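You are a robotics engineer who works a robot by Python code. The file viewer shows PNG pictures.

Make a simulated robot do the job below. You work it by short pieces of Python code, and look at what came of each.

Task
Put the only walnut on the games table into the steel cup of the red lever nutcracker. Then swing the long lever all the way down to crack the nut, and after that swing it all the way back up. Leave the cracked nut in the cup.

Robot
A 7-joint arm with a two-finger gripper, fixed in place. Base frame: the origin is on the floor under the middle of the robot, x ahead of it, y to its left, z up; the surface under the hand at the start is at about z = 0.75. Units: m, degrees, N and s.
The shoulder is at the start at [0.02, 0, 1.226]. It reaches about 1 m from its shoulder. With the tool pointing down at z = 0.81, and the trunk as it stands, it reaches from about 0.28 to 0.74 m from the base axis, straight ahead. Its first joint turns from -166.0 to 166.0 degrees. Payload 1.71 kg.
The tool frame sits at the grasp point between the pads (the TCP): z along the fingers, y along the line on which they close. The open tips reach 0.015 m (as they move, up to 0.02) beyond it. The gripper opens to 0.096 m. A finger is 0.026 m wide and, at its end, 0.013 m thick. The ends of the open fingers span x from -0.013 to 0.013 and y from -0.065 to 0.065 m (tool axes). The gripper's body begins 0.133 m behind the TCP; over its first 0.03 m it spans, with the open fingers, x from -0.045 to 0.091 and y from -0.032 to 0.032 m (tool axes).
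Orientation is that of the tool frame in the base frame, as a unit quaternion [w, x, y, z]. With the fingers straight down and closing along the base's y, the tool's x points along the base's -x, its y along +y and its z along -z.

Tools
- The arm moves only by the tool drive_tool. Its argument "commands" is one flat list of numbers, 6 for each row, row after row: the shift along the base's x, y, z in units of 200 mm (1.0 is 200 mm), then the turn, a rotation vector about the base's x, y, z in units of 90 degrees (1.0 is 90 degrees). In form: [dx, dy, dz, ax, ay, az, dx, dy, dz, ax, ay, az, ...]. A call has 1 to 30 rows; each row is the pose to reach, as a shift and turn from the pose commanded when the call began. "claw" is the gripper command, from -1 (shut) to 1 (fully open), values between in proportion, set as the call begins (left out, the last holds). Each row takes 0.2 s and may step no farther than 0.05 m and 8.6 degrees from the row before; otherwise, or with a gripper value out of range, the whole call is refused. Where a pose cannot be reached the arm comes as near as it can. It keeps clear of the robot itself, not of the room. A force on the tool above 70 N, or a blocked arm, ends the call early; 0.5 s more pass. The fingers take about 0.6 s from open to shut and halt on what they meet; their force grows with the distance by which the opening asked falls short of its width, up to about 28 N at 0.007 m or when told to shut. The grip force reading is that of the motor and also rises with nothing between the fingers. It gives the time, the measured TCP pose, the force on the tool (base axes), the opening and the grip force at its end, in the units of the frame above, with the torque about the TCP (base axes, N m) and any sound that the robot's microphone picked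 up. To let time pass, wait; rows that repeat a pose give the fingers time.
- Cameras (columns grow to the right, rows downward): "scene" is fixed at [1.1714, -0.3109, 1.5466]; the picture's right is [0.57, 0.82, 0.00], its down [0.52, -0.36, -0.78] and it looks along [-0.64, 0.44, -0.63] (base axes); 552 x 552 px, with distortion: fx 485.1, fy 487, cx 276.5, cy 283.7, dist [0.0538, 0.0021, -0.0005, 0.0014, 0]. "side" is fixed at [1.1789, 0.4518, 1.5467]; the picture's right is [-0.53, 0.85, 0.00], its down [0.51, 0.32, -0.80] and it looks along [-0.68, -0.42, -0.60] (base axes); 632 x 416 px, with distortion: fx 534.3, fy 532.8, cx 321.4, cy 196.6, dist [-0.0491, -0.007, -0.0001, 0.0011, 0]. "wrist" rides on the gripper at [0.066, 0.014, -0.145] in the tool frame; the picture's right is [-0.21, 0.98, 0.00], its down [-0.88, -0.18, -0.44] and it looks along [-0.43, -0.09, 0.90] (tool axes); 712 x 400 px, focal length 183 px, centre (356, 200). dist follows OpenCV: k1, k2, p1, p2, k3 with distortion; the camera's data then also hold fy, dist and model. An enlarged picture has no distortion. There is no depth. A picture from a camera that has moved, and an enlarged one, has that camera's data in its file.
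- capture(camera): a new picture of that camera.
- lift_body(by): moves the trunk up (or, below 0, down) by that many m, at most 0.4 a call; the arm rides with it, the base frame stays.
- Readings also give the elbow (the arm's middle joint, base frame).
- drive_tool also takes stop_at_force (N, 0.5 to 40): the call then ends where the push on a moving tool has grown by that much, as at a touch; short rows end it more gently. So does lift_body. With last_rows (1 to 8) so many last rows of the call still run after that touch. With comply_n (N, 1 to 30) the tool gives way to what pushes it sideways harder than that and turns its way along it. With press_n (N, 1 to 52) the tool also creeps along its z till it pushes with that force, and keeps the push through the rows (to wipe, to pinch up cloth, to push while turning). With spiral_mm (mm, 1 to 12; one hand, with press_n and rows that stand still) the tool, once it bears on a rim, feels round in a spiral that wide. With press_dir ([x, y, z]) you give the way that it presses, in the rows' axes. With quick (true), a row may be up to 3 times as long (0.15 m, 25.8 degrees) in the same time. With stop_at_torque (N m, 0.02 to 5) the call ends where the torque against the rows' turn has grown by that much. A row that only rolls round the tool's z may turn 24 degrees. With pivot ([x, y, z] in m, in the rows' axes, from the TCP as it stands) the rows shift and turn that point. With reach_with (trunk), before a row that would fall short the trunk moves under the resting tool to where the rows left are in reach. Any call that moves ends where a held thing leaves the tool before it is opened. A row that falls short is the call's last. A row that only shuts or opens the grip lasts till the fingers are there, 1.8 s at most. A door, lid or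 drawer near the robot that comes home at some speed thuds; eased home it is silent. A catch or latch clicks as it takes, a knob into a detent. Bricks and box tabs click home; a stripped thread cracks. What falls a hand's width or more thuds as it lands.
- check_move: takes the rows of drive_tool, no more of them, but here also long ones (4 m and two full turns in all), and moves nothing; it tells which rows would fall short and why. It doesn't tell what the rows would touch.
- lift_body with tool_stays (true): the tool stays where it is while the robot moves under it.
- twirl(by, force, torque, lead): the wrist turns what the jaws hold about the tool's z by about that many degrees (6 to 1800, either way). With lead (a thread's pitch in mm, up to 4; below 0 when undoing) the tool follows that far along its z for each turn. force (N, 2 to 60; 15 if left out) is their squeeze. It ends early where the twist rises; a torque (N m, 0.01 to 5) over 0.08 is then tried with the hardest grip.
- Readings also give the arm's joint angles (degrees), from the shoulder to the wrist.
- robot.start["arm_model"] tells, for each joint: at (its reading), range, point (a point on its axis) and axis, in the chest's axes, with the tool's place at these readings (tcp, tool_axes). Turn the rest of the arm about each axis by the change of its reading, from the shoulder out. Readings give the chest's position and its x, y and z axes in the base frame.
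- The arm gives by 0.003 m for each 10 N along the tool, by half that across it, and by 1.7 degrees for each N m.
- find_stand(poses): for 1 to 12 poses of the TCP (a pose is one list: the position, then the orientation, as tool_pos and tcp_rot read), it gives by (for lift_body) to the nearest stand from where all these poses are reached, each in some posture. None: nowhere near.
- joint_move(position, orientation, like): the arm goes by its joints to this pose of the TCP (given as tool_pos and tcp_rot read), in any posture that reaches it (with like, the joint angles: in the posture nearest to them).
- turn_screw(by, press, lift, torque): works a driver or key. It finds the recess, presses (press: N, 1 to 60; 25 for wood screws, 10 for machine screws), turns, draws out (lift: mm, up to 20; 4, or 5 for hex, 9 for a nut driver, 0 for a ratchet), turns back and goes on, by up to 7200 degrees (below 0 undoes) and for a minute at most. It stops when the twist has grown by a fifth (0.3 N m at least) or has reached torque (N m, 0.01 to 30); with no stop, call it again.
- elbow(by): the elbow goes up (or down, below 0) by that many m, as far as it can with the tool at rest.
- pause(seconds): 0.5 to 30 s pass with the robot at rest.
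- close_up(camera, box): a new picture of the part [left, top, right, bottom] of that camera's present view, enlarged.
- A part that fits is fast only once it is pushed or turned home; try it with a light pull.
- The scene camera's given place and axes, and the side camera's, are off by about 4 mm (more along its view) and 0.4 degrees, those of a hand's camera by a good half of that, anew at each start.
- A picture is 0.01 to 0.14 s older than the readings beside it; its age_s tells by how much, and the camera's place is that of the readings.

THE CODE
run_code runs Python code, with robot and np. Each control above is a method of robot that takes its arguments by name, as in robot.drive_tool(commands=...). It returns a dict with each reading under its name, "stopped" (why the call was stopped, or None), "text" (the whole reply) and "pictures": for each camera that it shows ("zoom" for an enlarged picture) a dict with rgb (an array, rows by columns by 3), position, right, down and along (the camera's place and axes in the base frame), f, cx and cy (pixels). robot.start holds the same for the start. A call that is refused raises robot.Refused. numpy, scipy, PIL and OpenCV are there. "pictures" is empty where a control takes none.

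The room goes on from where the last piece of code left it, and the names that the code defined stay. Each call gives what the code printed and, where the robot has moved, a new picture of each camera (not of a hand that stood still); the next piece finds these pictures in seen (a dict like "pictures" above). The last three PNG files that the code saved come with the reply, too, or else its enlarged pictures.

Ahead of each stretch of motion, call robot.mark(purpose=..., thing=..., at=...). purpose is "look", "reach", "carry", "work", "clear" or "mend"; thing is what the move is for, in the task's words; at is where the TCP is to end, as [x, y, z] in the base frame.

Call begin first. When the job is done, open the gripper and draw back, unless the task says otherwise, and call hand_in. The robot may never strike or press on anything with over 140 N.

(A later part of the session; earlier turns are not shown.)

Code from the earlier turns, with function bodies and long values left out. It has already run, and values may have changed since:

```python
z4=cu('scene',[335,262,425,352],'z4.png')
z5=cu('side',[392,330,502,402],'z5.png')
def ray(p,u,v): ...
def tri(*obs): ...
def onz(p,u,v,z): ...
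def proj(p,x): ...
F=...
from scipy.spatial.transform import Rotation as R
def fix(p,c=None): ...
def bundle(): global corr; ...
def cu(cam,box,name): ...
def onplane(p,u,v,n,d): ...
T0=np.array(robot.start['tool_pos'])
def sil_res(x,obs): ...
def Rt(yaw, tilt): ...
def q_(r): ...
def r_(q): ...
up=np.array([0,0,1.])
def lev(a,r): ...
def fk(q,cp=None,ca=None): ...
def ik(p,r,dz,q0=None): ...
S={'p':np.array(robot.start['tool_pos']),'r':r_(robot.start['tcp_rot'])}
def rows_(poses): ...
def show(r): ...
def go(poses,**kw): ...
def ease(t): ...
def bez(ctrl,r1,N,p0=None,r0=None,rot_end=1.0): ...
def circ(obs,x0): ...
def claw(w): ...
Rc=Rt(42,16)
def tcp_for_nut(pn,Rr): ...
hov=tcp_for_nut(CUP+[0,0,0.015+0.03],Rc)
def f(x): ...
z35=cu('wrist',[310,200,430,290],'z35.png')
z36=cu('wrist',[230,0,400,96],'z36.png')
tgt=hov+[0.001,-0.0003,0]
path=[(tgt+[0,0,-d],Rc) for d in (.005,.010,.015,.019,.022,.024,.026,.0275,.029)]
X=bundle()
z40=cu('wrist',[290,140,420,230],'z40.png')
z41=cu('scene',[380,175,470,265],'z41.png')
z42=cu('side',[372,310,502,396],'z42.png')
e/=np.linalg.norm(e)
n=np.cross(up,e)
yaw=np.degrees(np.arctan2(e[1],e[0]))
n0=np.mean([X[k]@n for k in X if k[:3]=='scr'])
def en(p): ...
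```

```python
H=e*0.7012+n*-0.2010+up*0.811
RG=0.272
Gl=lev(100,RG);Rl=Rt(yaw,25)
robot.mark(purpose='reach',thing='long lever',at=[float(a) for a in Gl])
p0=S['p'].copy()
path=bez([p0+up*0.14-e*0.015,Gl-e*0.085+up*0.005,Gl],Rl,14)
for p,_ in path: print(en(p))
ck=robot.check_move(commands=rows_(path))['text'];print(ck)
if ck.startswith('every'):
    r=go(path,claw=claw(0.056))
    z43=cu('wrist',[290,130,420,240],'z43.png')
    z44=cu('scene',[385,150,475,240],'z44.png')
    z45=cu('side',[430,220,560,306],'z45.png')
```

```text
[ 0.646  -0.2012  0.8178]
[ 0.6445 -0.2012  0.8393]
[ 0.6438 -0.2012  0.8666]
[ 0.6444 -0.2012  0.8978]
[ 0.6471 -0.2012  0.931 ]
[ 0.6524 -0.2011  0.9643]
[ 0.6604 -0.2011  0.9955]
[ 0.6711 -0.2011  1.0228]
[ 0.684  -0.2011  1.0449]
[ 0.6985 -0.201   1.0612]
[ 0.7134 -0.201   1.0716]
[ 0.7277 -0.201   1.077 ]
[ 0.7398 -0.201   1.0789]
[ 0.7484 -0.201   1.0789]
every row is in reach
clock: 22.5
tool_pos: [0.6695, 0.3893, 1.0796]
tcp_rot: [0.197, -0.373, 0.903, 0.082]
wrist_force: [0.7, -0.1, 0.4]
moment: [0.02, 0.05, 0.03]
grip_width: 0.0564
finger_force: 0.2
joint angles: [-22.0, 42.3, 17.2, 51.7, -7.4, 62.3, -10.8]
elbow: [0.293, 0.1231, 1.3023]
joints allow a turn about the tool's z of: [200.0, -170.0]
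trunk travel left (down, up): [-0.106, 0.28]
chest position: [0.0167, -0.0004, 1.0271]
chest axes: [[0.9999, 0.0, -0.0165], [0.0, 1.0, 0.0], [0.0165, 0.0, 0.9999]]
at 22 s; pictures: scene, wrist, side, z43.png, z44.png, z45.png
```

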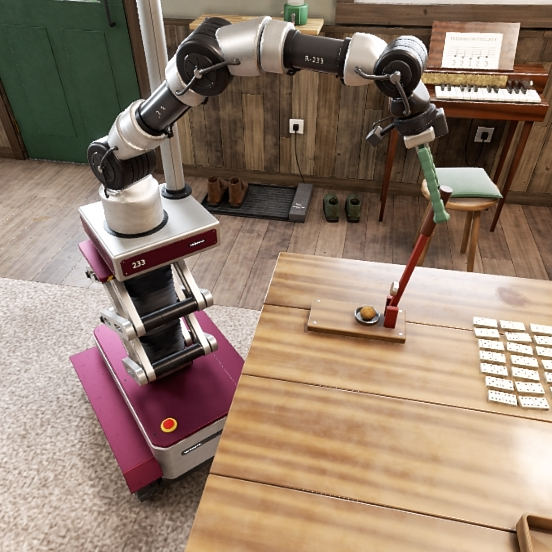

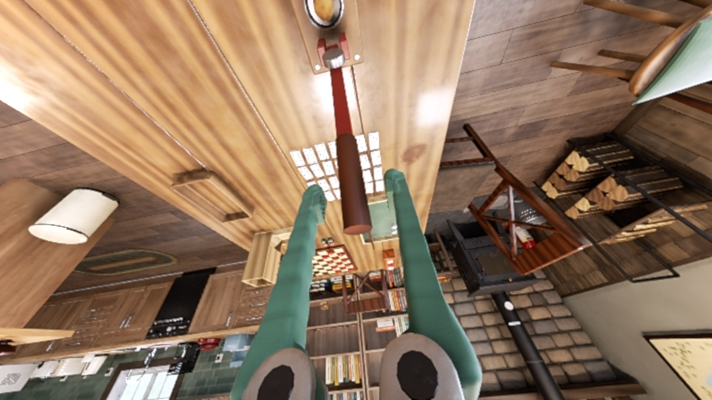

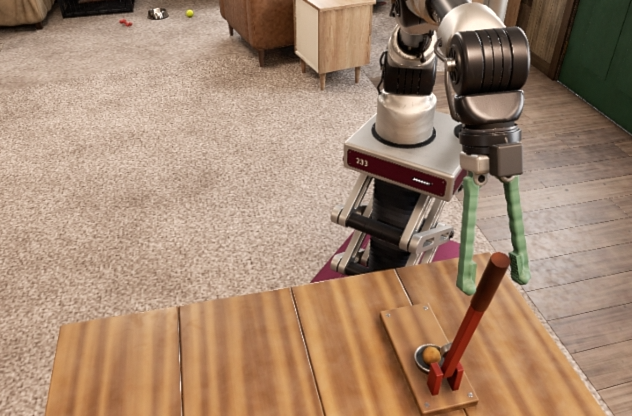

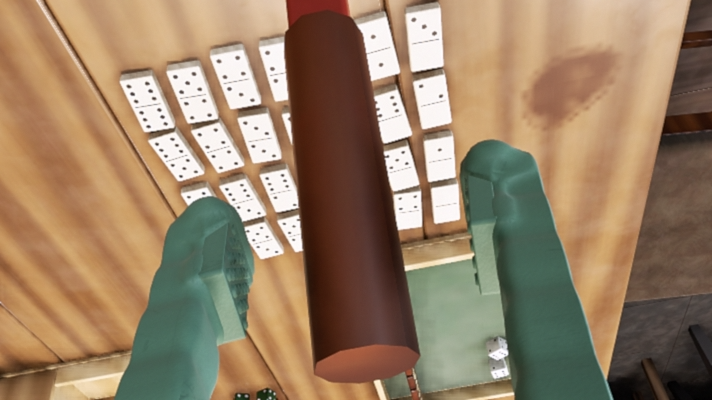

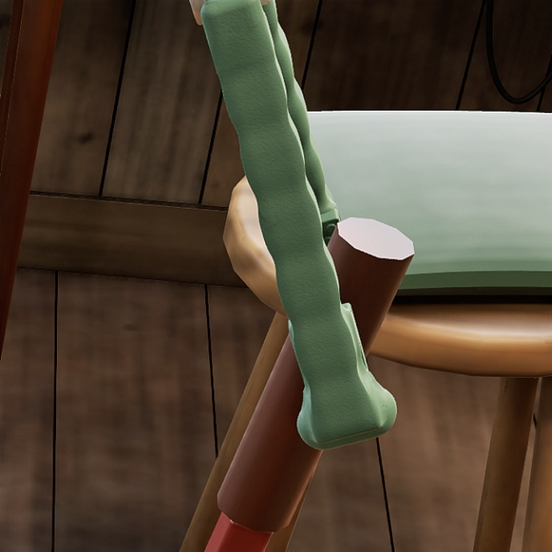

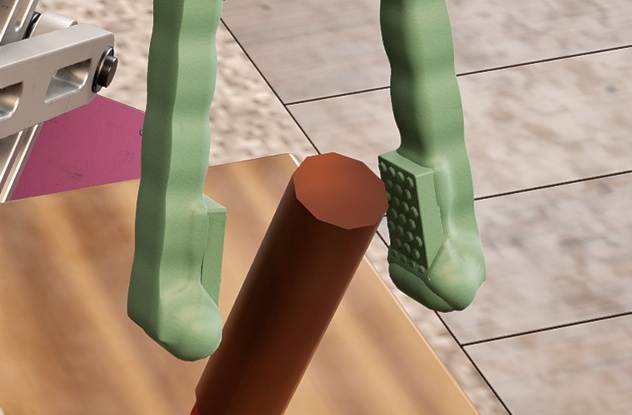

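```python
t_,err=tri((fix(z43),367,364),(fix(z44),375,239),(fix(z45),340,191));print(en(t_),err,en(onz(fix(z43),367,364,1.110)),en(np.array(r['tool_pos'])))
r=go([(Gl,Rl)],claw=claw(0.018))
def Rlev(a): return Rt(yaw,25*float(np.clip((a-15)/85,0,1)))
def arc(angs): return [(lev(a,RG),Rlev(a)) for a in angs]
print(robot.check_move(commands=rows_(arc(np.linspace(95,-10,22))))['text'])
z46=cu('wrist',[290,130,420,240],'z46.png')
```

```text
[ 0.7546 -0.2004  1.1101] [0.0012 0.0007 0.0006] [ 0.7568 -0.1999  1.11  ] [ 0.7482 -0.1999  1.0796]
clock: 23.0
tool_pos: [0.671, 0.3882, 1.0783]
tcp_rot: [0.197, -0.374, 0.903, 0.083]
wrist_force: [1.1, -2.0, 0.7]
mean force: [0.67, -0.66, 0.5]
moment: [0.05, 0.05, 0.01]
grip_width: 0.024
finger_force: 12.9
joint angles: [-22.0, 42.3, 17.2, 51.6, -7.4, 62.4, -10.8]
elbow: [0.293, 0.1231, 1.3023]
joints allow a turn about the tool's z of: [200.0, -170.0]
trunk travel left (down, up): [-0.106, 0.28]
chest position: [0.0171, -0.0005, 1.0271]
chest axes: [[0.9999, 0.0, -0.0169], [0.0, 1.0, 0.0002], [0.0169, -0.0002, 0.9999]]
every row is in reach
at 23 s; pictures: scene, wrist, side, z46.png
```

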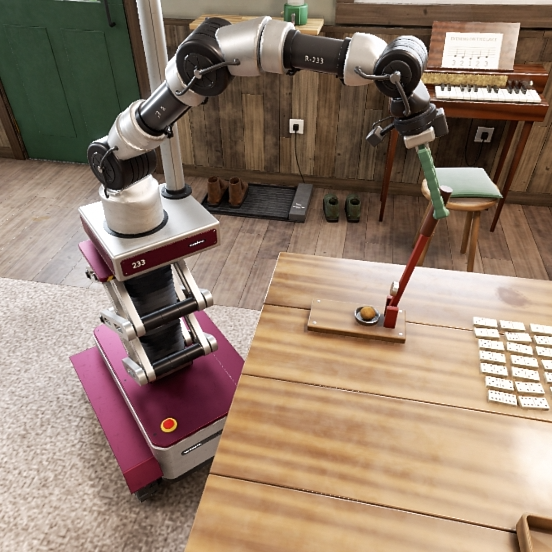

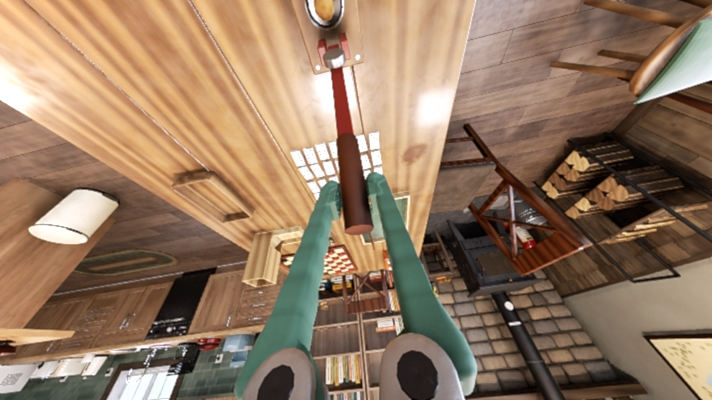

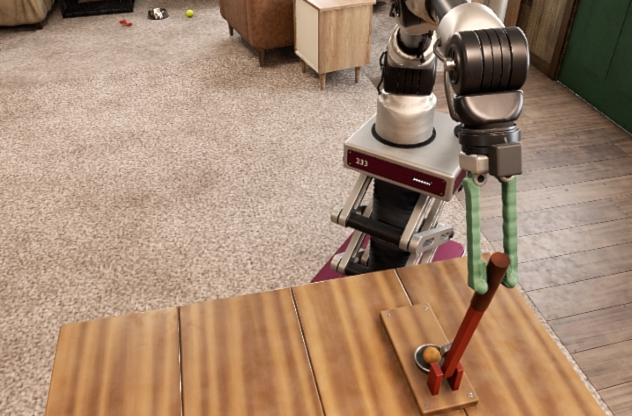

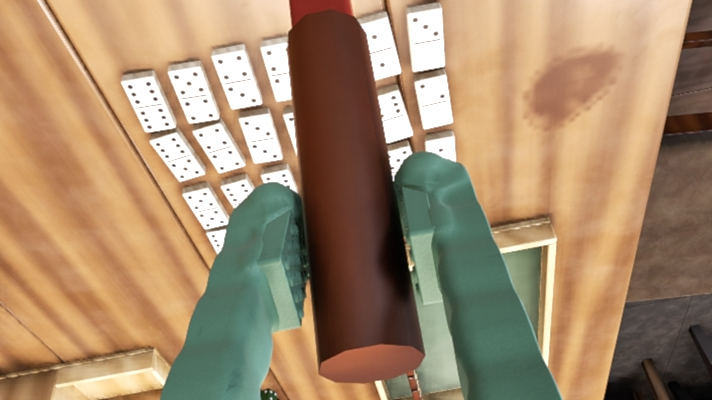

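```python
robot.mark(purpose='work',thing='long lever',at=[float(a) for a in lev(0,RG)])
N=20
r=go(arc([100-85*ease(i/N) for i in range(1,N+1)]))
print(en(np.array(r['wrist_force'])))
z47=cu('wrist',[290,140,440,340],'z47.png')
z48=cu('scene',[255,200,415,360],'z48.png')
z49=cu('side',[330,260,540,400],'z49.png')
```

```text
clock: 27.6
tool_pos: [0.4542, 0.1735, 0.8806]
tcp_rot: [0.006, -0.383, 0.924, 0.002]
wrist_force: [11.1, 4.9, -2.9]
moment: [0.1, -0.2, 0.01]
grip_width: 0.022
finger_force: 14.9
joint angles: [-11.4, 24.6, 13.8, 115.8, -9.4, 39.0, -13.9]
elbow: [0.2165, 0.0508, 1.3778]
joints allow a turn about the tool's z of: [250.0, -210.0]
trunk travel left (down, up): [-0.106, 0.28]
chest position: [0.0186, 0.002, 1.0267]
chest axes: [[0.9998, 0.0, -0.0177], [0.0, 1.0, -0.0005], [0.0177, 0.0005, 0.9998]]
[11.3036 -4.4101 -2.9   ]
at 28 s; pictures: scene, wrist, side, z47.png, z48.png, z49.png
```

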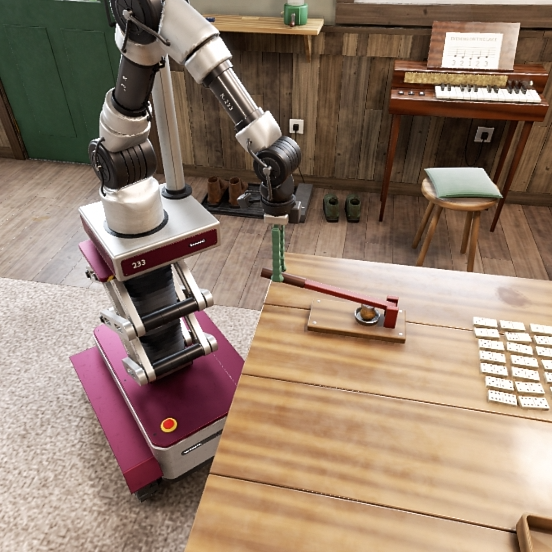

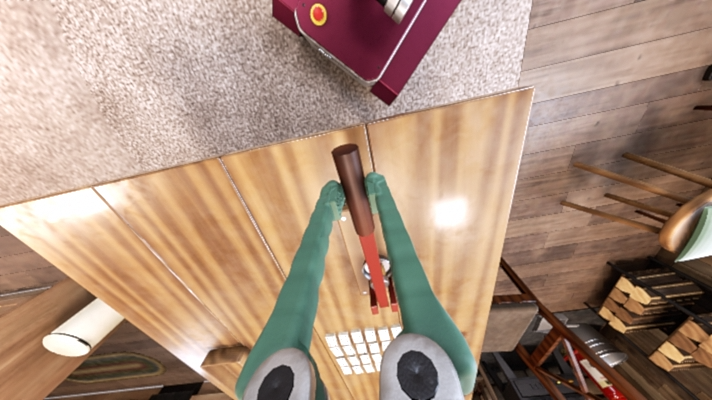

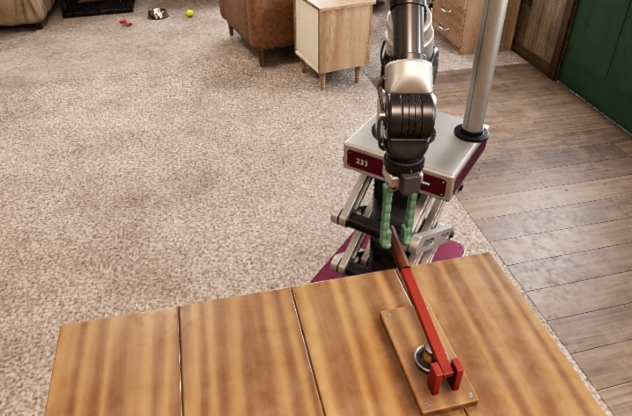

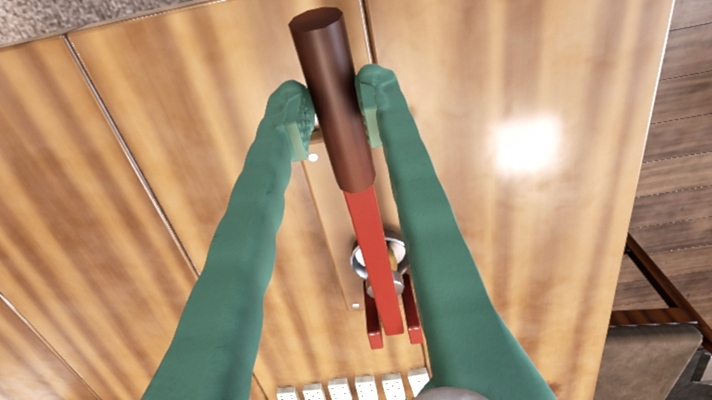

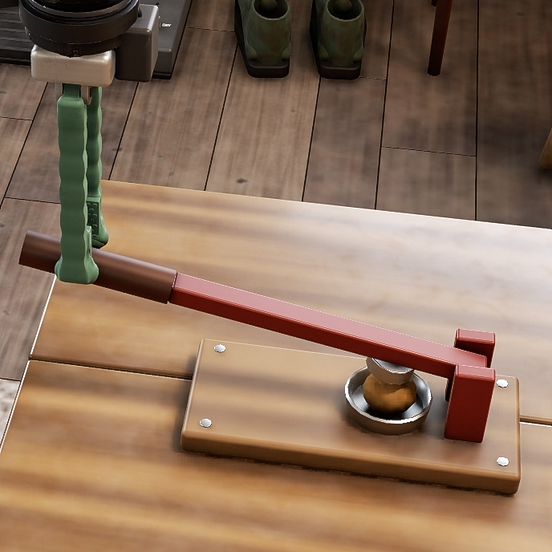

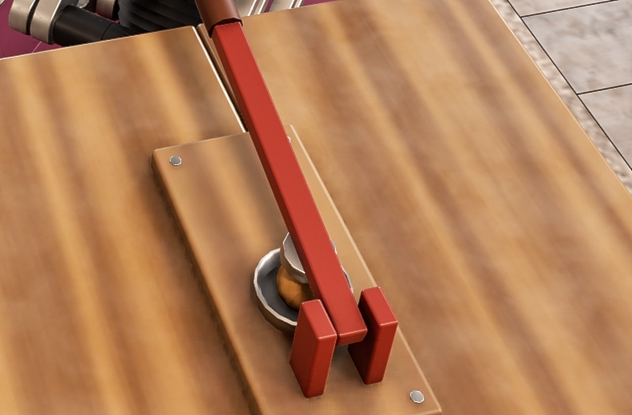

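```python
z50=cu('scene',[255,245,315,305],'z50.png')
z51=cu('side',[360,212,440,265],'z51.png')
z52=cu('scene',[345,280,410,345],'z52.png')
Tp=np.array(r['tool_pos']);Tr=r_(r['tcp_rot']);print(en(Tp),en(S['p']))
a=onplane(z47,316,20,n,n0);print('end wrist',en(a))
b,err=tri((fix(z47),316,20),(fix(z48),24,247));print('end',en(b),err)
print('end scene',en(onplane(z48,24,247,n,n0)),'handle start',en(onplane(z48,172,286,n,n0)))
d=en(b-H);print(np.degrees(np.arctan2(d[2],-d[0])),np.hypot(d[0],d[2]))
```

```text
[ 0.4434 -0.1995  0.8806] [ 0.4385 -0.201   0.8814]
end wrist [ 0.4079 -0.2012  0.8586]
end [ 0.4055 -0.2003  0.8692] [0.0003 0.0003]
end scene [ 0.4054 -0.2012  0.8698] handle start [ 0.5034 -0.2012  0.8518]
11.129473793851261 0.30136203067474704
at 28 s; pictures: z50.png, z51.png, z52.png
```

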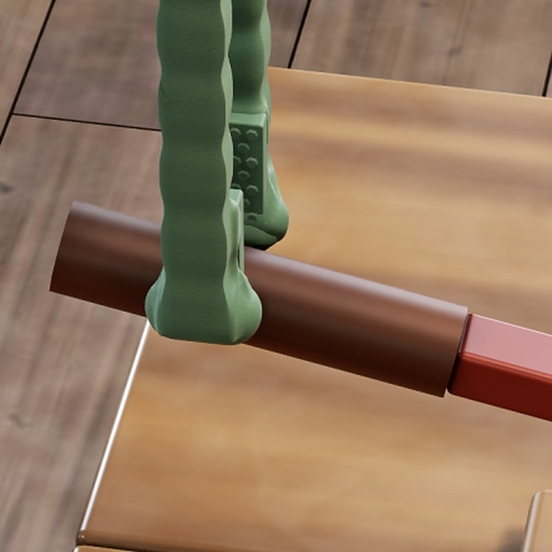

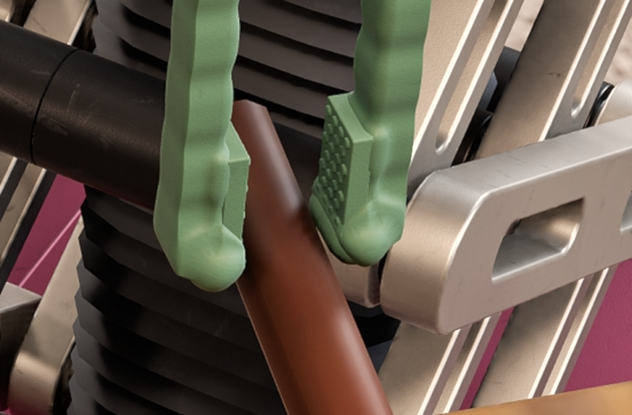

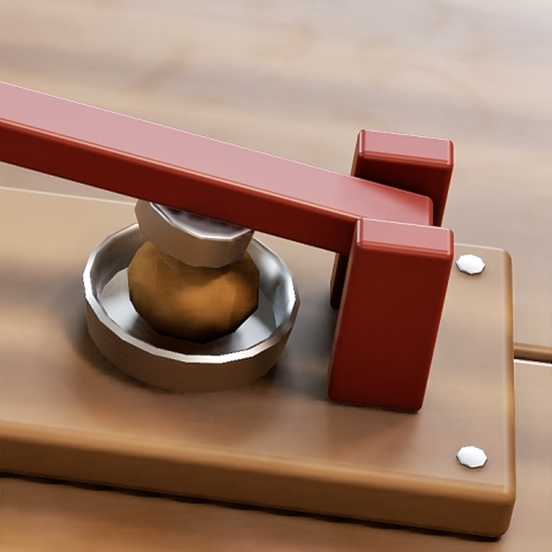

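```python
H=e*0.7012+n*-0.2005+up*0.813
def pose(a,rr,w,tilt=0):
    Rr=Rt(yaw,tilt);return (lev(a,rr)-Rr.apply([0,0,w]),Rr)
hp=en(Tp-up*0.018-H);a0=np.degrees(np.arctan2(hp[2],-hp[0]));r0=np.hypot(hp[0],hp[2]);print(a0,r0)
robot.mark(purpose='work',thing='long lever',at=[float(a) for a in pose(0,r0,0.012)[0]])
path=[pose(a,r0-0.0005,0.018) for a in np.linspace(a0-0.7,3.5,8)]
r=go(path,stop_at_force=38)
def look():
    global z53,z54,z55
    print('tcp',en(np.array(r['tool_pos'])),'cmd',en(S['p']),'F',en(np.array(r['wrist_force'])))
    z53=cu('scene',[255,255,325,325],'z53.png')
    z54=cu('scene',[345,280,410,345],'z54.png')
    z55=cu('wrist',[290,130,420,240],'z55.png')
look()
```

```text
10.890189325279055 0.2625348469116016
clock: 29.6
tool_pos: [0.4517, 0.1699, 0.8494]
tcp_rot: [0.002, -0.383, 0.924, -0.001]
wrist_force: [1.4, -3.0, 7.7]
moment: [-0.05, 0.0, 0.01]
grip_width: 0.022
finger_force: 13.9
joint angles: [-12.4, 27.8, 12.5, 117.2, -10.9, 35.0, -12.6]
elbow: [0.2344, 0.0573, 1.3689]
joints allow a turn about the tool's z of: [250.0, -210.0]
trunk travel left (down, up): [-0.106, 0.28]
chest position: [0.0158, -0.0014, 1.0257]
chest axes: [[0.9999, 0.0, -0.0164], [0.0, 1.0, 0.0002], [0.0164, -0.0002, 0.9999]]
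tcp [ 0.4391 -0.2003  0.8494] cmd [ 0.4397 -0.2005  0.847 ] F [-1.1385 -3.1087  7.7   ]
at 30 s; pictures: scene, wrist, side, z53.png, z54.png, z55.png
```

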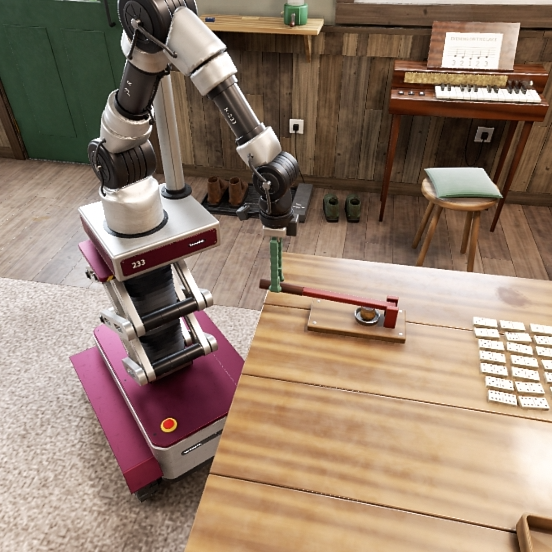

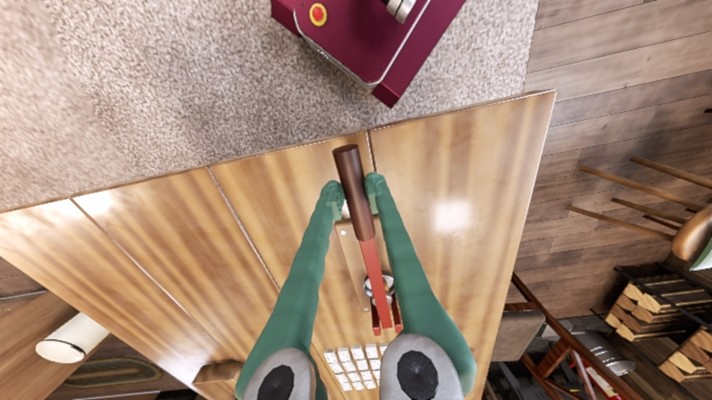

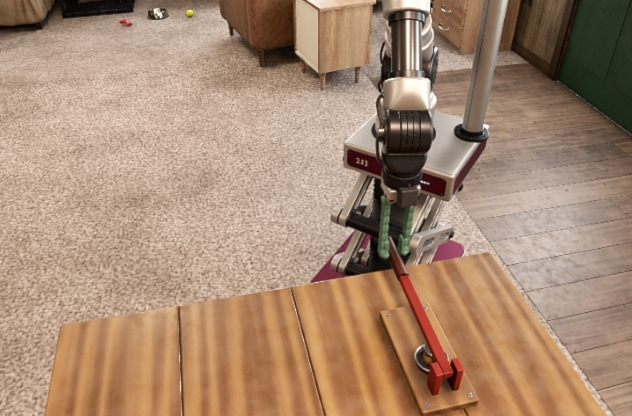

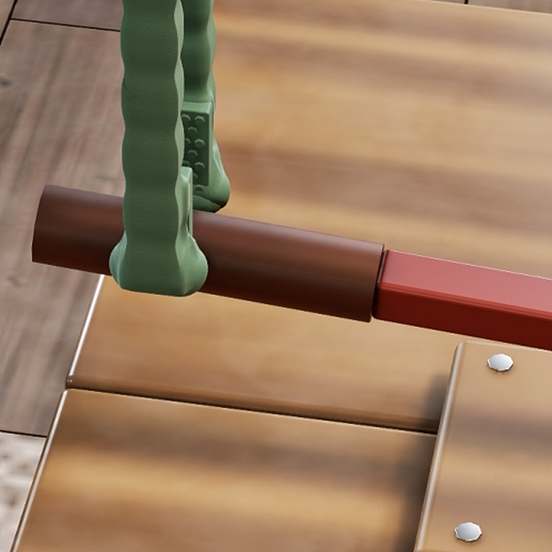

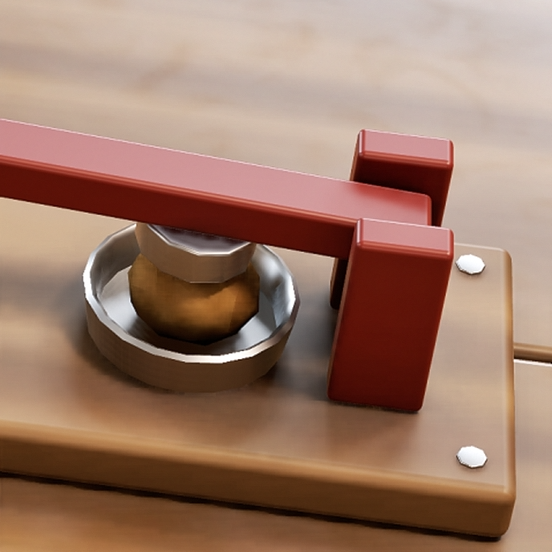

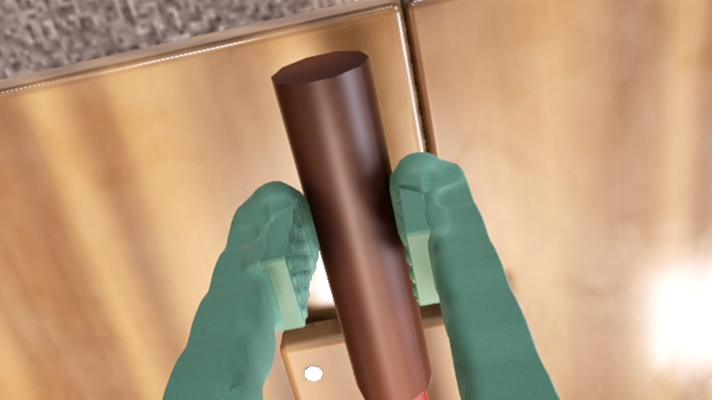

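```python
path=[pose(a,r0,0.018) for a in np.linspace(2.8,-2.5,8)]
r=go(path,stop_at_force=38,claw=claw(0.012))
look()
```

```text
clock: 31.9
tool_pos: [0.4515, 0.1686, 0.8282]
tcp_rot: [0.001, -0.383, 0.924, -0.001]
wrist_force: [0.6, -1.5, 3.2]
moment: [-0.11, -0.07, 0.01]
grip_width: 0.0225
finger_force: 27.6
joint angles: [-13.2, 30.0, 11.5, 118.0, -11.9, 32.0, -11.8]
elbow: [0.2452, 0.0621, 1.3592]
joints allow a turn about the tool's z of: [250.0, -210.0]
trunk travel left (down, up): [-0.106, 0.28]
chest position: [0.0159, -0.0012, 1.0256]
chest axes: [[0.9999, 0.0, -0.0166], [0.0, 1.0, 0.0], [0.0166, 0.0, 0.9999]]
stopped in row 8: the force on the tool changed by as much as was asked; the commanded pose now lies on the row's line, as far along as the tool got
tcp [ 0.438  -0.201   0.8282] cmd [ 0.438  -0.201   0.8282] F [-0.6398 -1.4835  3.2   ]
at 32 s; pictures: scene, wrist, side, z53.png, z54.png, z55.png
```

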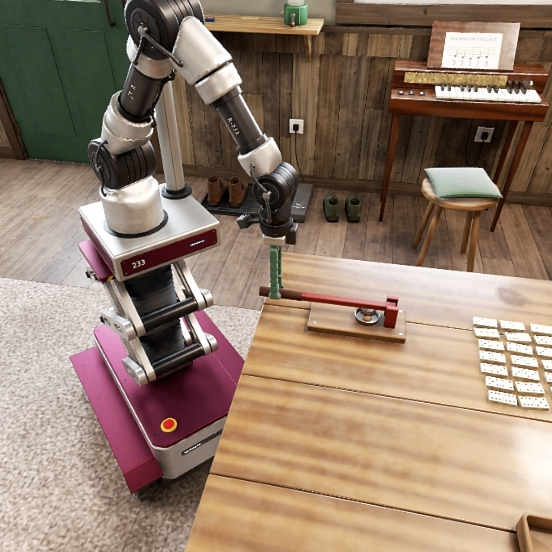

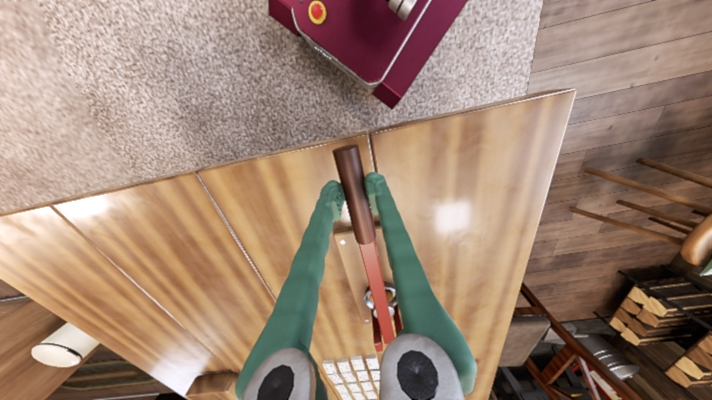

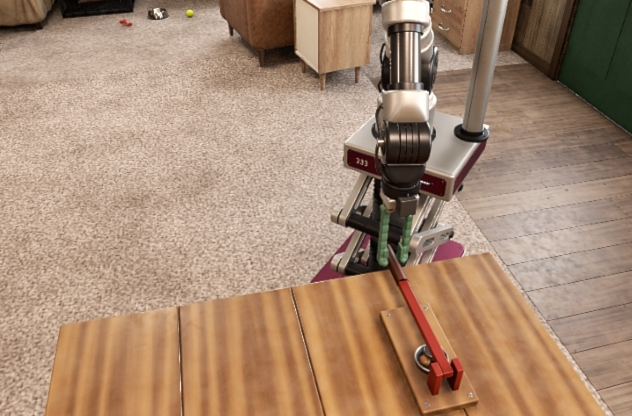

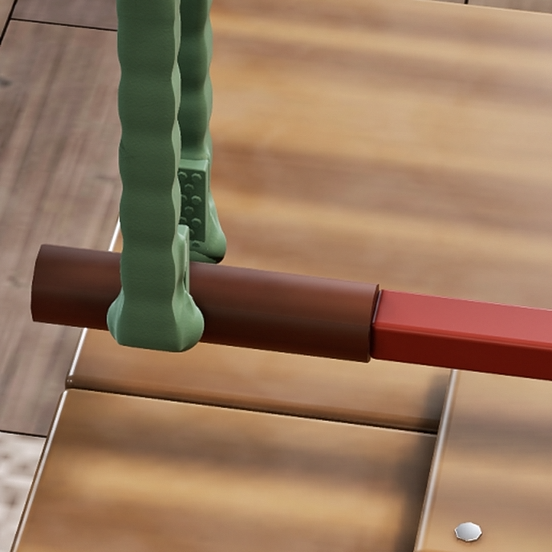

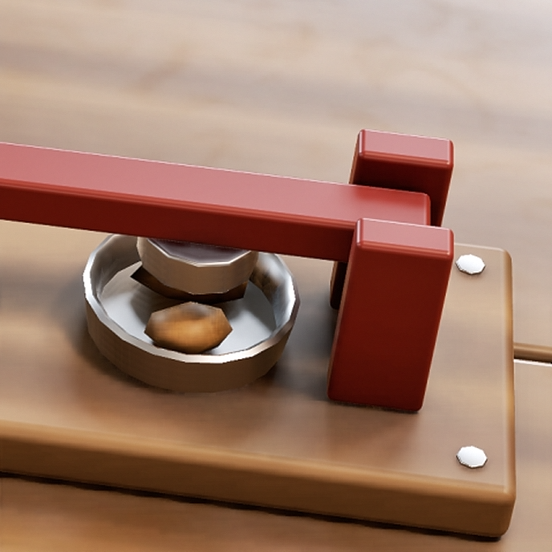

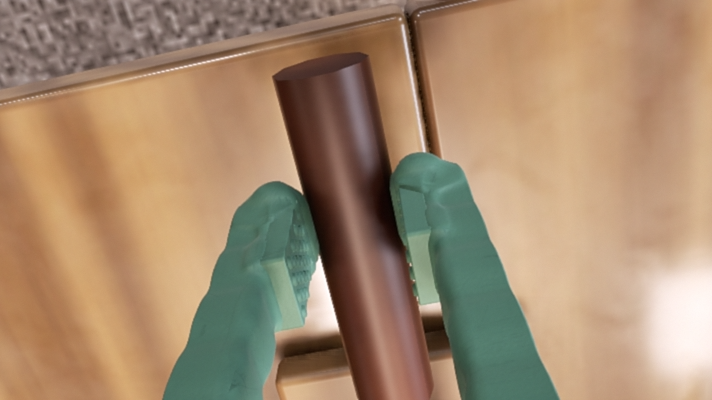

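```python
a_=onplane(z53,36,283,n,H@n);b_=onplane(z53,375,323,n,H@n);print(en(a_),en(b_))
print('angle',np.degrees(np.arctan2(a_[2]-b_[2],(b_-a_)@e)))
c1=onplane(z53,378,315,n,H@n-.008);c2=onplane(z54,428,226,n,H@n-.008);c3=onplane(z54,0,176,n,H@n-.008);print(en(c1),en(c3),en(c2))
z56=cu('side',[400,335,460,378],'z56.png')
z57=cu('wrist',[350,275,412,325],'z57.png')
```

```text
[ 0.3983 -0.2005  0.8113] [ 0.4997 -0.2005  0.8119]
angle -0.3038140273783388
[ 0.5014 -0.2085  0.822 ] [ 0.5968 -0.2085  0.8202] [ 0.7076 -0.2085  0.8209]
at 32 s; pictures: z56.png, z57.png
```

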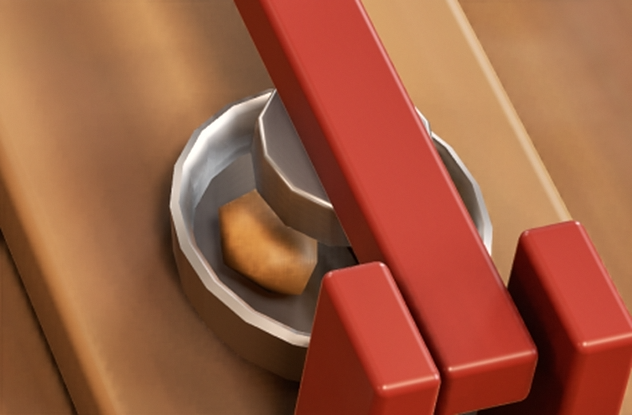

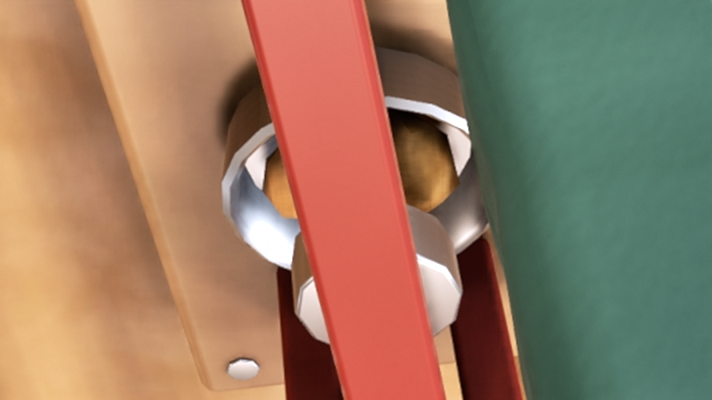

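```python
H=e*0.7012+n*-0.2008+up*0.8125
S['p']=pose(0,r0,0)[0]*[1,1,0]+up*0.8275+n*0.0003;S['r']=Rt(yaw,0)
pg=pose(0,r0,0.0085)
robot.mark(purpose='mend',thing='long lever',at=[float(a) for a in pg[0]])
p0=S['p'].copy()
r=go([(p0+(pg[0]-p0)*t,pg[1]) for t in (.1,.3,.65,1)],claw=claw(0.0225),stop_at_force=25)
look()
a_=onplane(z53,36,283,n,H@n)
```

```text
clock: 33.0
tool_pos: [0.4527, 0.1693, 0.8263]
tcp_rot: [0.0, -0.383, 0.924, -0.001]
wrist_force: [0.9, -2.5, 5.0]
moment: [-0.04, 0.0, 0.05]
grip_width: 0.0241
finger_force: 3.3
joint angles: [-13.4, 30.7, 11.3, 117.8, -12.0, 31.7, -11.7]
elbow: [0.2523, 0.0659, 1.3542]
joints allow a turn about the tool's z of: [250.0, -210.0]
trunk travel left (down, up): [-0.106, 0.28]
chest position: [0.0159, -0.0013, 1.0257]
chest axes: [[0.9999, 0.0, -0.0165], [0.0, 1.0, 0.0002], [0.0165, -0.0002, 0.9999]]
tcp [ 0.4394 -0.2014  0.8263] cmd [ 0.4387 -0.2008  0.821 ] F [-1.1369 -2.4016  5.    ]
at 33 s; pictures: scene, wrist, side, z53.png, z54.png, z55.png
```

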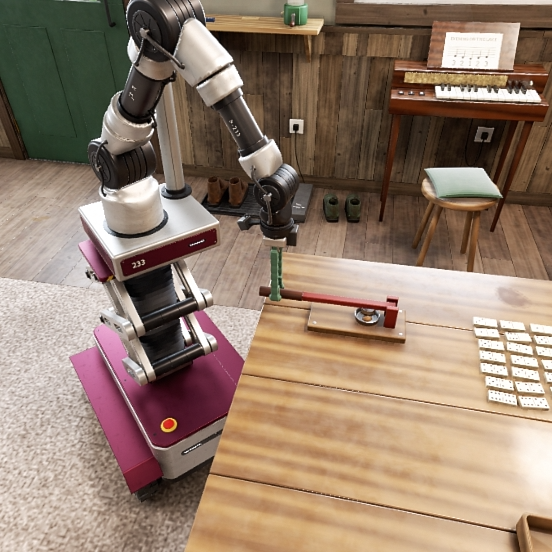

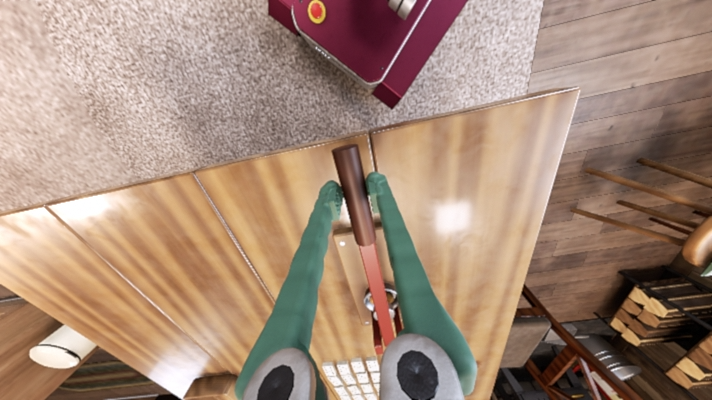

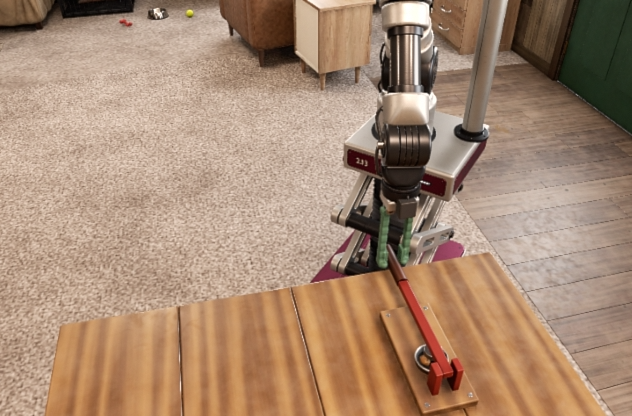

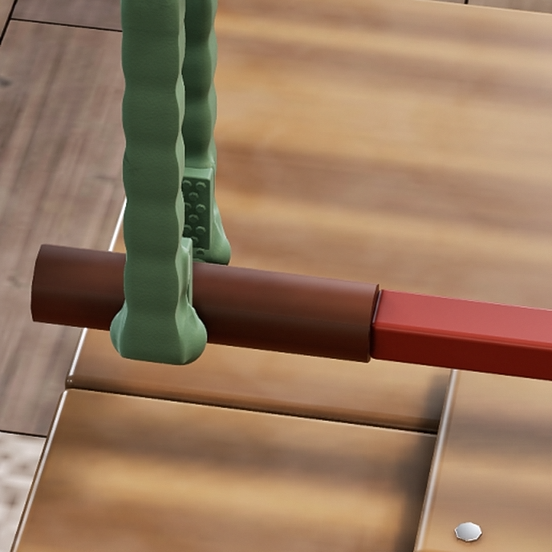

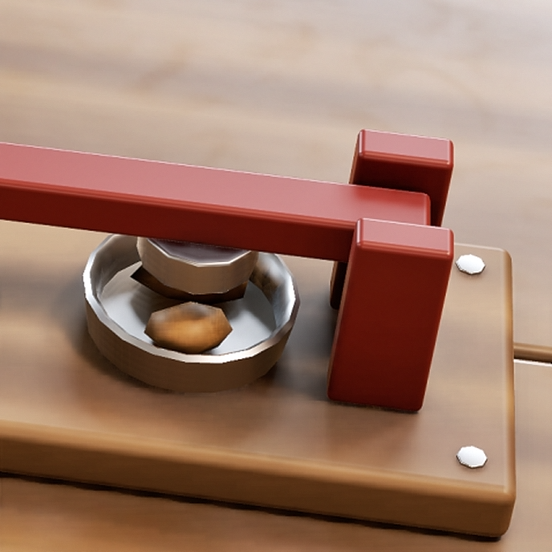

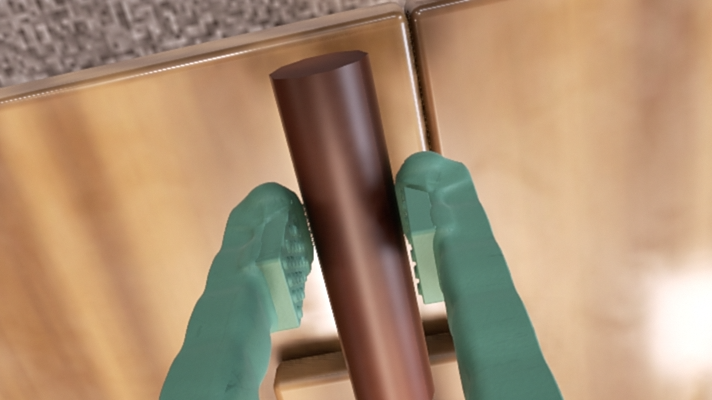

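```python
c=robot.capture(camera='wrist');print(c['text'],c.keys())
w0=robot.start['pictures']['wrist'];R0=r_(robot.start['tcp_rot'])
cam_t=R0.inv().apply(w0['position']-T0);cam_R=R0.inv()*R.from_matrix(np.array([w0['right'],w0['down'],w0['along']]).T)
def tcp_from(p):
    Rr=R.from_matrix(np.array([p['right'],p['down'],p['along']]).T)*cam_R.inv();return p['position']-Rr.apply(cam_t),Rr
print(en(tcp_from(c['pictures']['wrist'])[0]),en(tcp_from(z55)[0]),en(tcp_from(z57)[0]),en(tcp_from(z47)[0]))
```

```text
taken dict_keys(['stopped', 'text', 'taken', 'pictures'])
[ 0.439  -0.1981  0.8265] [ 0.439  -0.1981  0.8265] [ 0.4374 -0.2005  0.8309] [ 0.4428 -0.1998  0.8807]
at 33 s; pictures: none, as the robot has not moved
```

```python
S['p']=S['p']+up*0.0035
r=go([(S['p']-up*0.002,S['r']),(S['p']-up*0.004,S['r'])])
print(en(np.array(r['tool_pos'])),en(np.array(r['wrist_force'])))
W=0.011
def upose(a): return pose(a,r0,W,20*float(np.clip((a-10)/90,0,1)))
ck=robot.check_move(commands=rows_([upose(a) for a in np.linspace(4,103,25)]))['text'];print(ck)
w_now=r['tool_pos'][2]-0.812;print('w',w_now)
if ck.startswith('every') and abs(w_now-W)<0.003:
    robot.mark(purpose='work',thing='long lever',at=[float(a) for a in upose(100)[0]])
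    r=go([upose(a) for a in (0,0.6,2,5,9.5,15,21,27,33,39,44,48,50)],claw=claw(0.018))
    print('tcp',en(np.array(r['tool_pos'])),'cmd',en(S['p']),'F',en(np.array(r['wrist_force'])))
    uv=proj(fix(dict(robot.start['pictures']['scene'],cam='scene')),r['tool_pos'])
    z58=cu('scene',[uv[0]-35,uv[1]-30,uv[0]+45,uv[1]+50],'z58.png')
    z59=cu('scene',[345,280,410,345],'z59.png')
    z60=cu('wrist',[290,130,420,240],'z60.png')
```

```text
clock: 33.7
tool_pos: [0.4523, 0.1697, 0.8173]
tcp_rot: [-0.001, -0.383, 0.924, -0.001]
wrist_force: [0.9, -0.4, 0.2]
moment: [0.0, -0.01, 0.03]
grip_width: 0.0227
finger_force: 1.5
joint angles: [-13.7, 31.4, 11.0, 118.0, -12.3, 30.8, -11.4]
elbow: [0.2527, 0.0643, 1.3525]
joints allow a turn about the tool's z of: [250.0, -210.0]
trunk travel left (down, up): [-0.106, 0.28]
chest position: [0.0161, -0.0012, 1.0256]
chest axes: [[0.9999, 0.0, -0.0168], [0.0, 1.0, 0.0], [0.0168, 0.0, 0.9999]]
stopped in row 2: the held thing left the tool; the commanded pose is now the measured one
[ 0.4394 -0.2008  0.8173] [ 0.3514 -0.92    0.2   ]
every row is in reach
w 0.005299999999999971
at 34 s; pictures: scene, wrist, side
```

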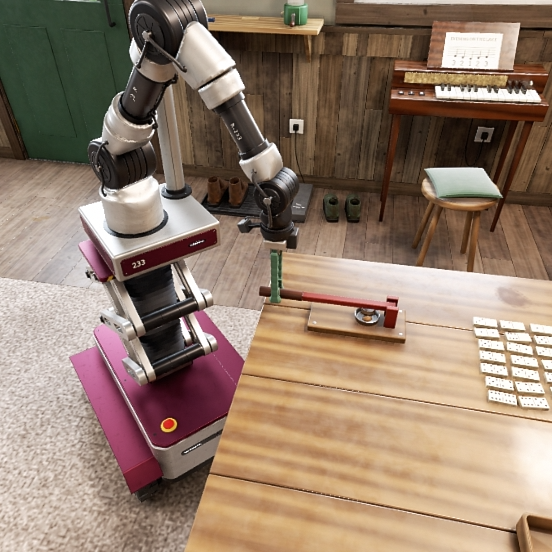

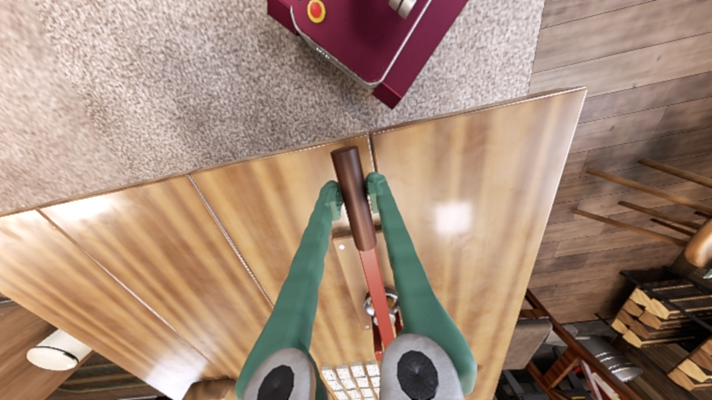

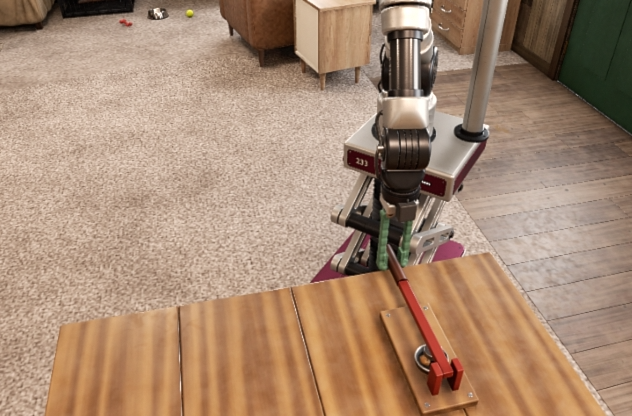

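```python
W=0.012
pc=tcp_from(seen['wrist'])[0];print(en(pc))
S['p']=(pc+np.array(r['tool_pos']))/2;S['r']=Rt(yaw,0)
H=e*0.7012+n*-0.2008+up*0.8122
robot.mark(purpose='mend',thing='long lever',at=[float(a) for a in upose(0)[0]])
r=go([upose(0)],claw=claw(0.027))
w_now=r['tool_pos'][2]-0.812;print('w',w_now)
z53=cu('scene',[255,255,325,325],'z53.png')
z55=cu('wrist',[290,130,420,240],'z55.png');print(en(tcp_from(z55)[0]))
```

```text
[ 0.4392 -0.1998  0.8188]
clock: 34.5
tool_pos: [0.4513, 0.1689, 0.8243]
tcp_rot: [-0.001, -0.383, 0.924, -0.001]
wrist_force: [0.8, 0.3, 0.1]
moment: [0.04, 0.03, -0.02]
grip_width: 0.0269
finger_force: 0.2
joint angles: [-13.2, 30.8, 11.4, 117.8, -12.0, 31.7, -11.8]
elbow: [0.2502, 0.0635, 1.3538]
joints allow a turn about the tool's z of: [250.0, -210.0]
trunk travel left (down, up): [-0.106, 0.28]
chest position: [0.0159, -0.0012, 1.0257]
chest axes: [[0.9999, 0.0, -0.0165], [0.0, 1.0, 0.0001], [0.0165, -0.0001, 0.9999]]
w 0.012299999999999978
[ 0.4372 -0.1994  0.8267]
at 35 s; pictures: scene, wrist, side, z53.png, z55.png
```

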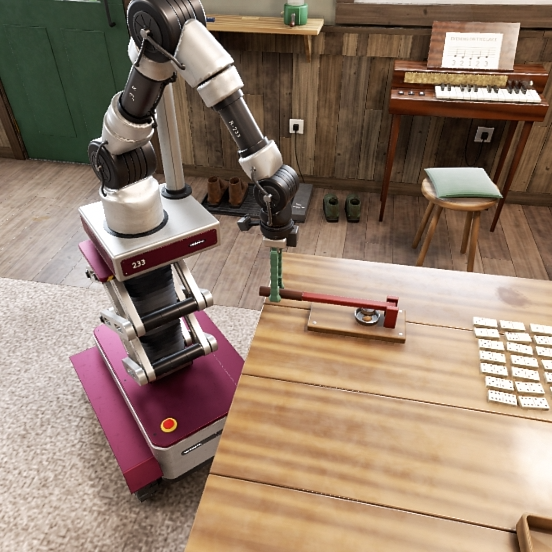

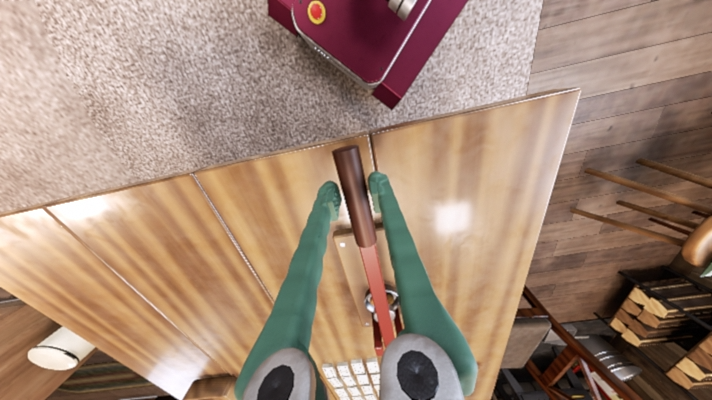

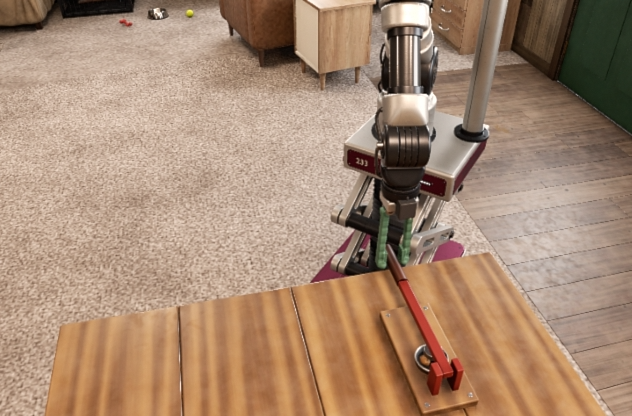

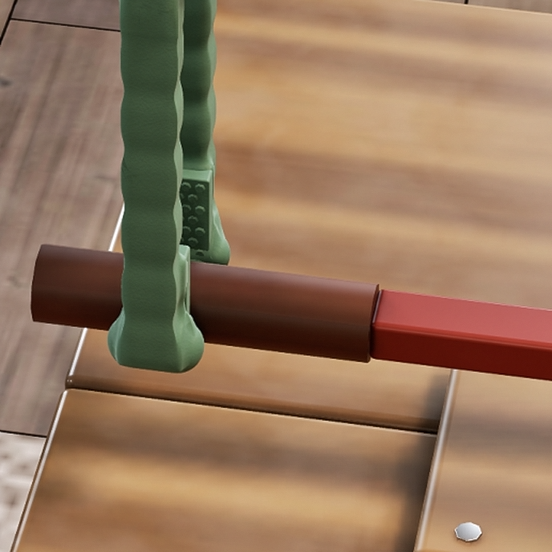

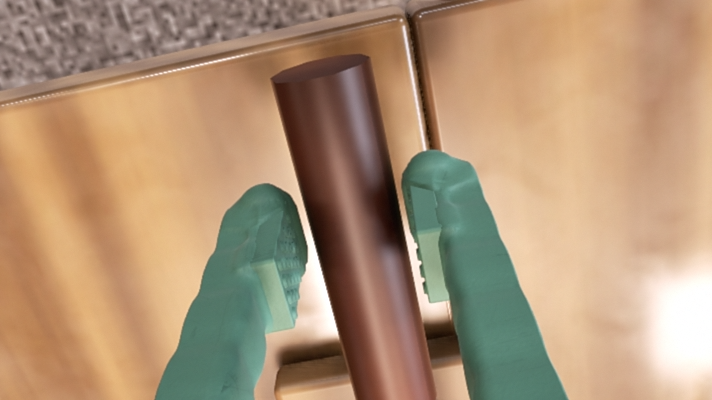

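```python
robot.mark(purpose='work',thing='long lever',at=[float(a) for a in upose(100)[0]])
r=go([upose(0)],claw=claw(0.018))
if r['finger_force']>6:
    r=go([upose(a) for a in (1,3.5,7.5,12.5,18,24,30,35.5,40,43.5,45)])
    print('tcp',en(np.array(r['tool_pos'])),'cmd',en(S['p']),'F',en(np.array(r['wrist_force'])))
def look2():
    global z58,z59,z60
    uv=proj(fix(dict(robot.start['pictures']['scene'],cam='scene')),r['tool_pos'])
    z58=cu('scene',[uv[0]-35,uv[1]-30,uv[0]+45,uv[1]+50],'z58.png')
    z59=cu('scene',[345,280,410,345],'z59.png')
    z60=cu('wrist',[290,130,420,240],'z60.png')
look2()
```

```text
clock: 35.6
tool_pos: [0.4509, 0.1689, 0.8244]
tcp_rot: [-0.001, -0.383, 0.924, 0.0]
wrist_force: [-0.1, 1.2, 0.4]
mean force: [-0.46, 0.96, -0.17]
moment: [0.15, 0.11, 0.05]
grip_width: 0.0238
finger_force: 16.7
joint angles: [-13.1, 30.8, 11.5, 117.8, -11.9, 31.7, -11.9]
elbow: [0.2501, 0.0612, 1.3551]
joints allow a turn about the tool's z of: [250.0, -210.0]
trunk travel left (down, up): [-0.106, 0.28]
chest position: [0.016, -0.001, 1.0257]
chest axes: [[0.9999, 0.0, -0.0167], [0.0, 1.0, -0.0001], [0.0167, 0.0001, 0.9999]]
clock: 38.2
tool_pos: [0.504, 0.2214, 1.0146]
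tcp_rot: [0.061, -0.381, 0.922, 0.025]
wrist_force: [-5.4, -1.6, 1.4]
moment: [-0.04, 0.12, -0.01]
grip_width: 0.0238
finger_force: 16.8
joint angles: [-10.8, 19.2, 17.2, 98.8, -4.4, 54.8, -16.0]
elbow: [0.1818, 0.0436, 1.3939]
joints allow a turn about the tool's z of: [240.0, -200.0]
trunk travel left (down, up): [-0.106, 0.28]
chest position: [0.0153, -0.0012, 1.0257]
chest axes: [[0.9999, 0.0, -0.016], [0.0, 1.0, 0.0001], [0.016, -0.0001, 0.9999]]
tcp [ 0.5125 -0.201   1.0146] cmd [ 0.5139 -0.2008  1.0097] F [-4.9436  2.6984  1.4   ]
at 38 s; pictures: scene, wrist, side, z58.png, z59.png, z60.png
```

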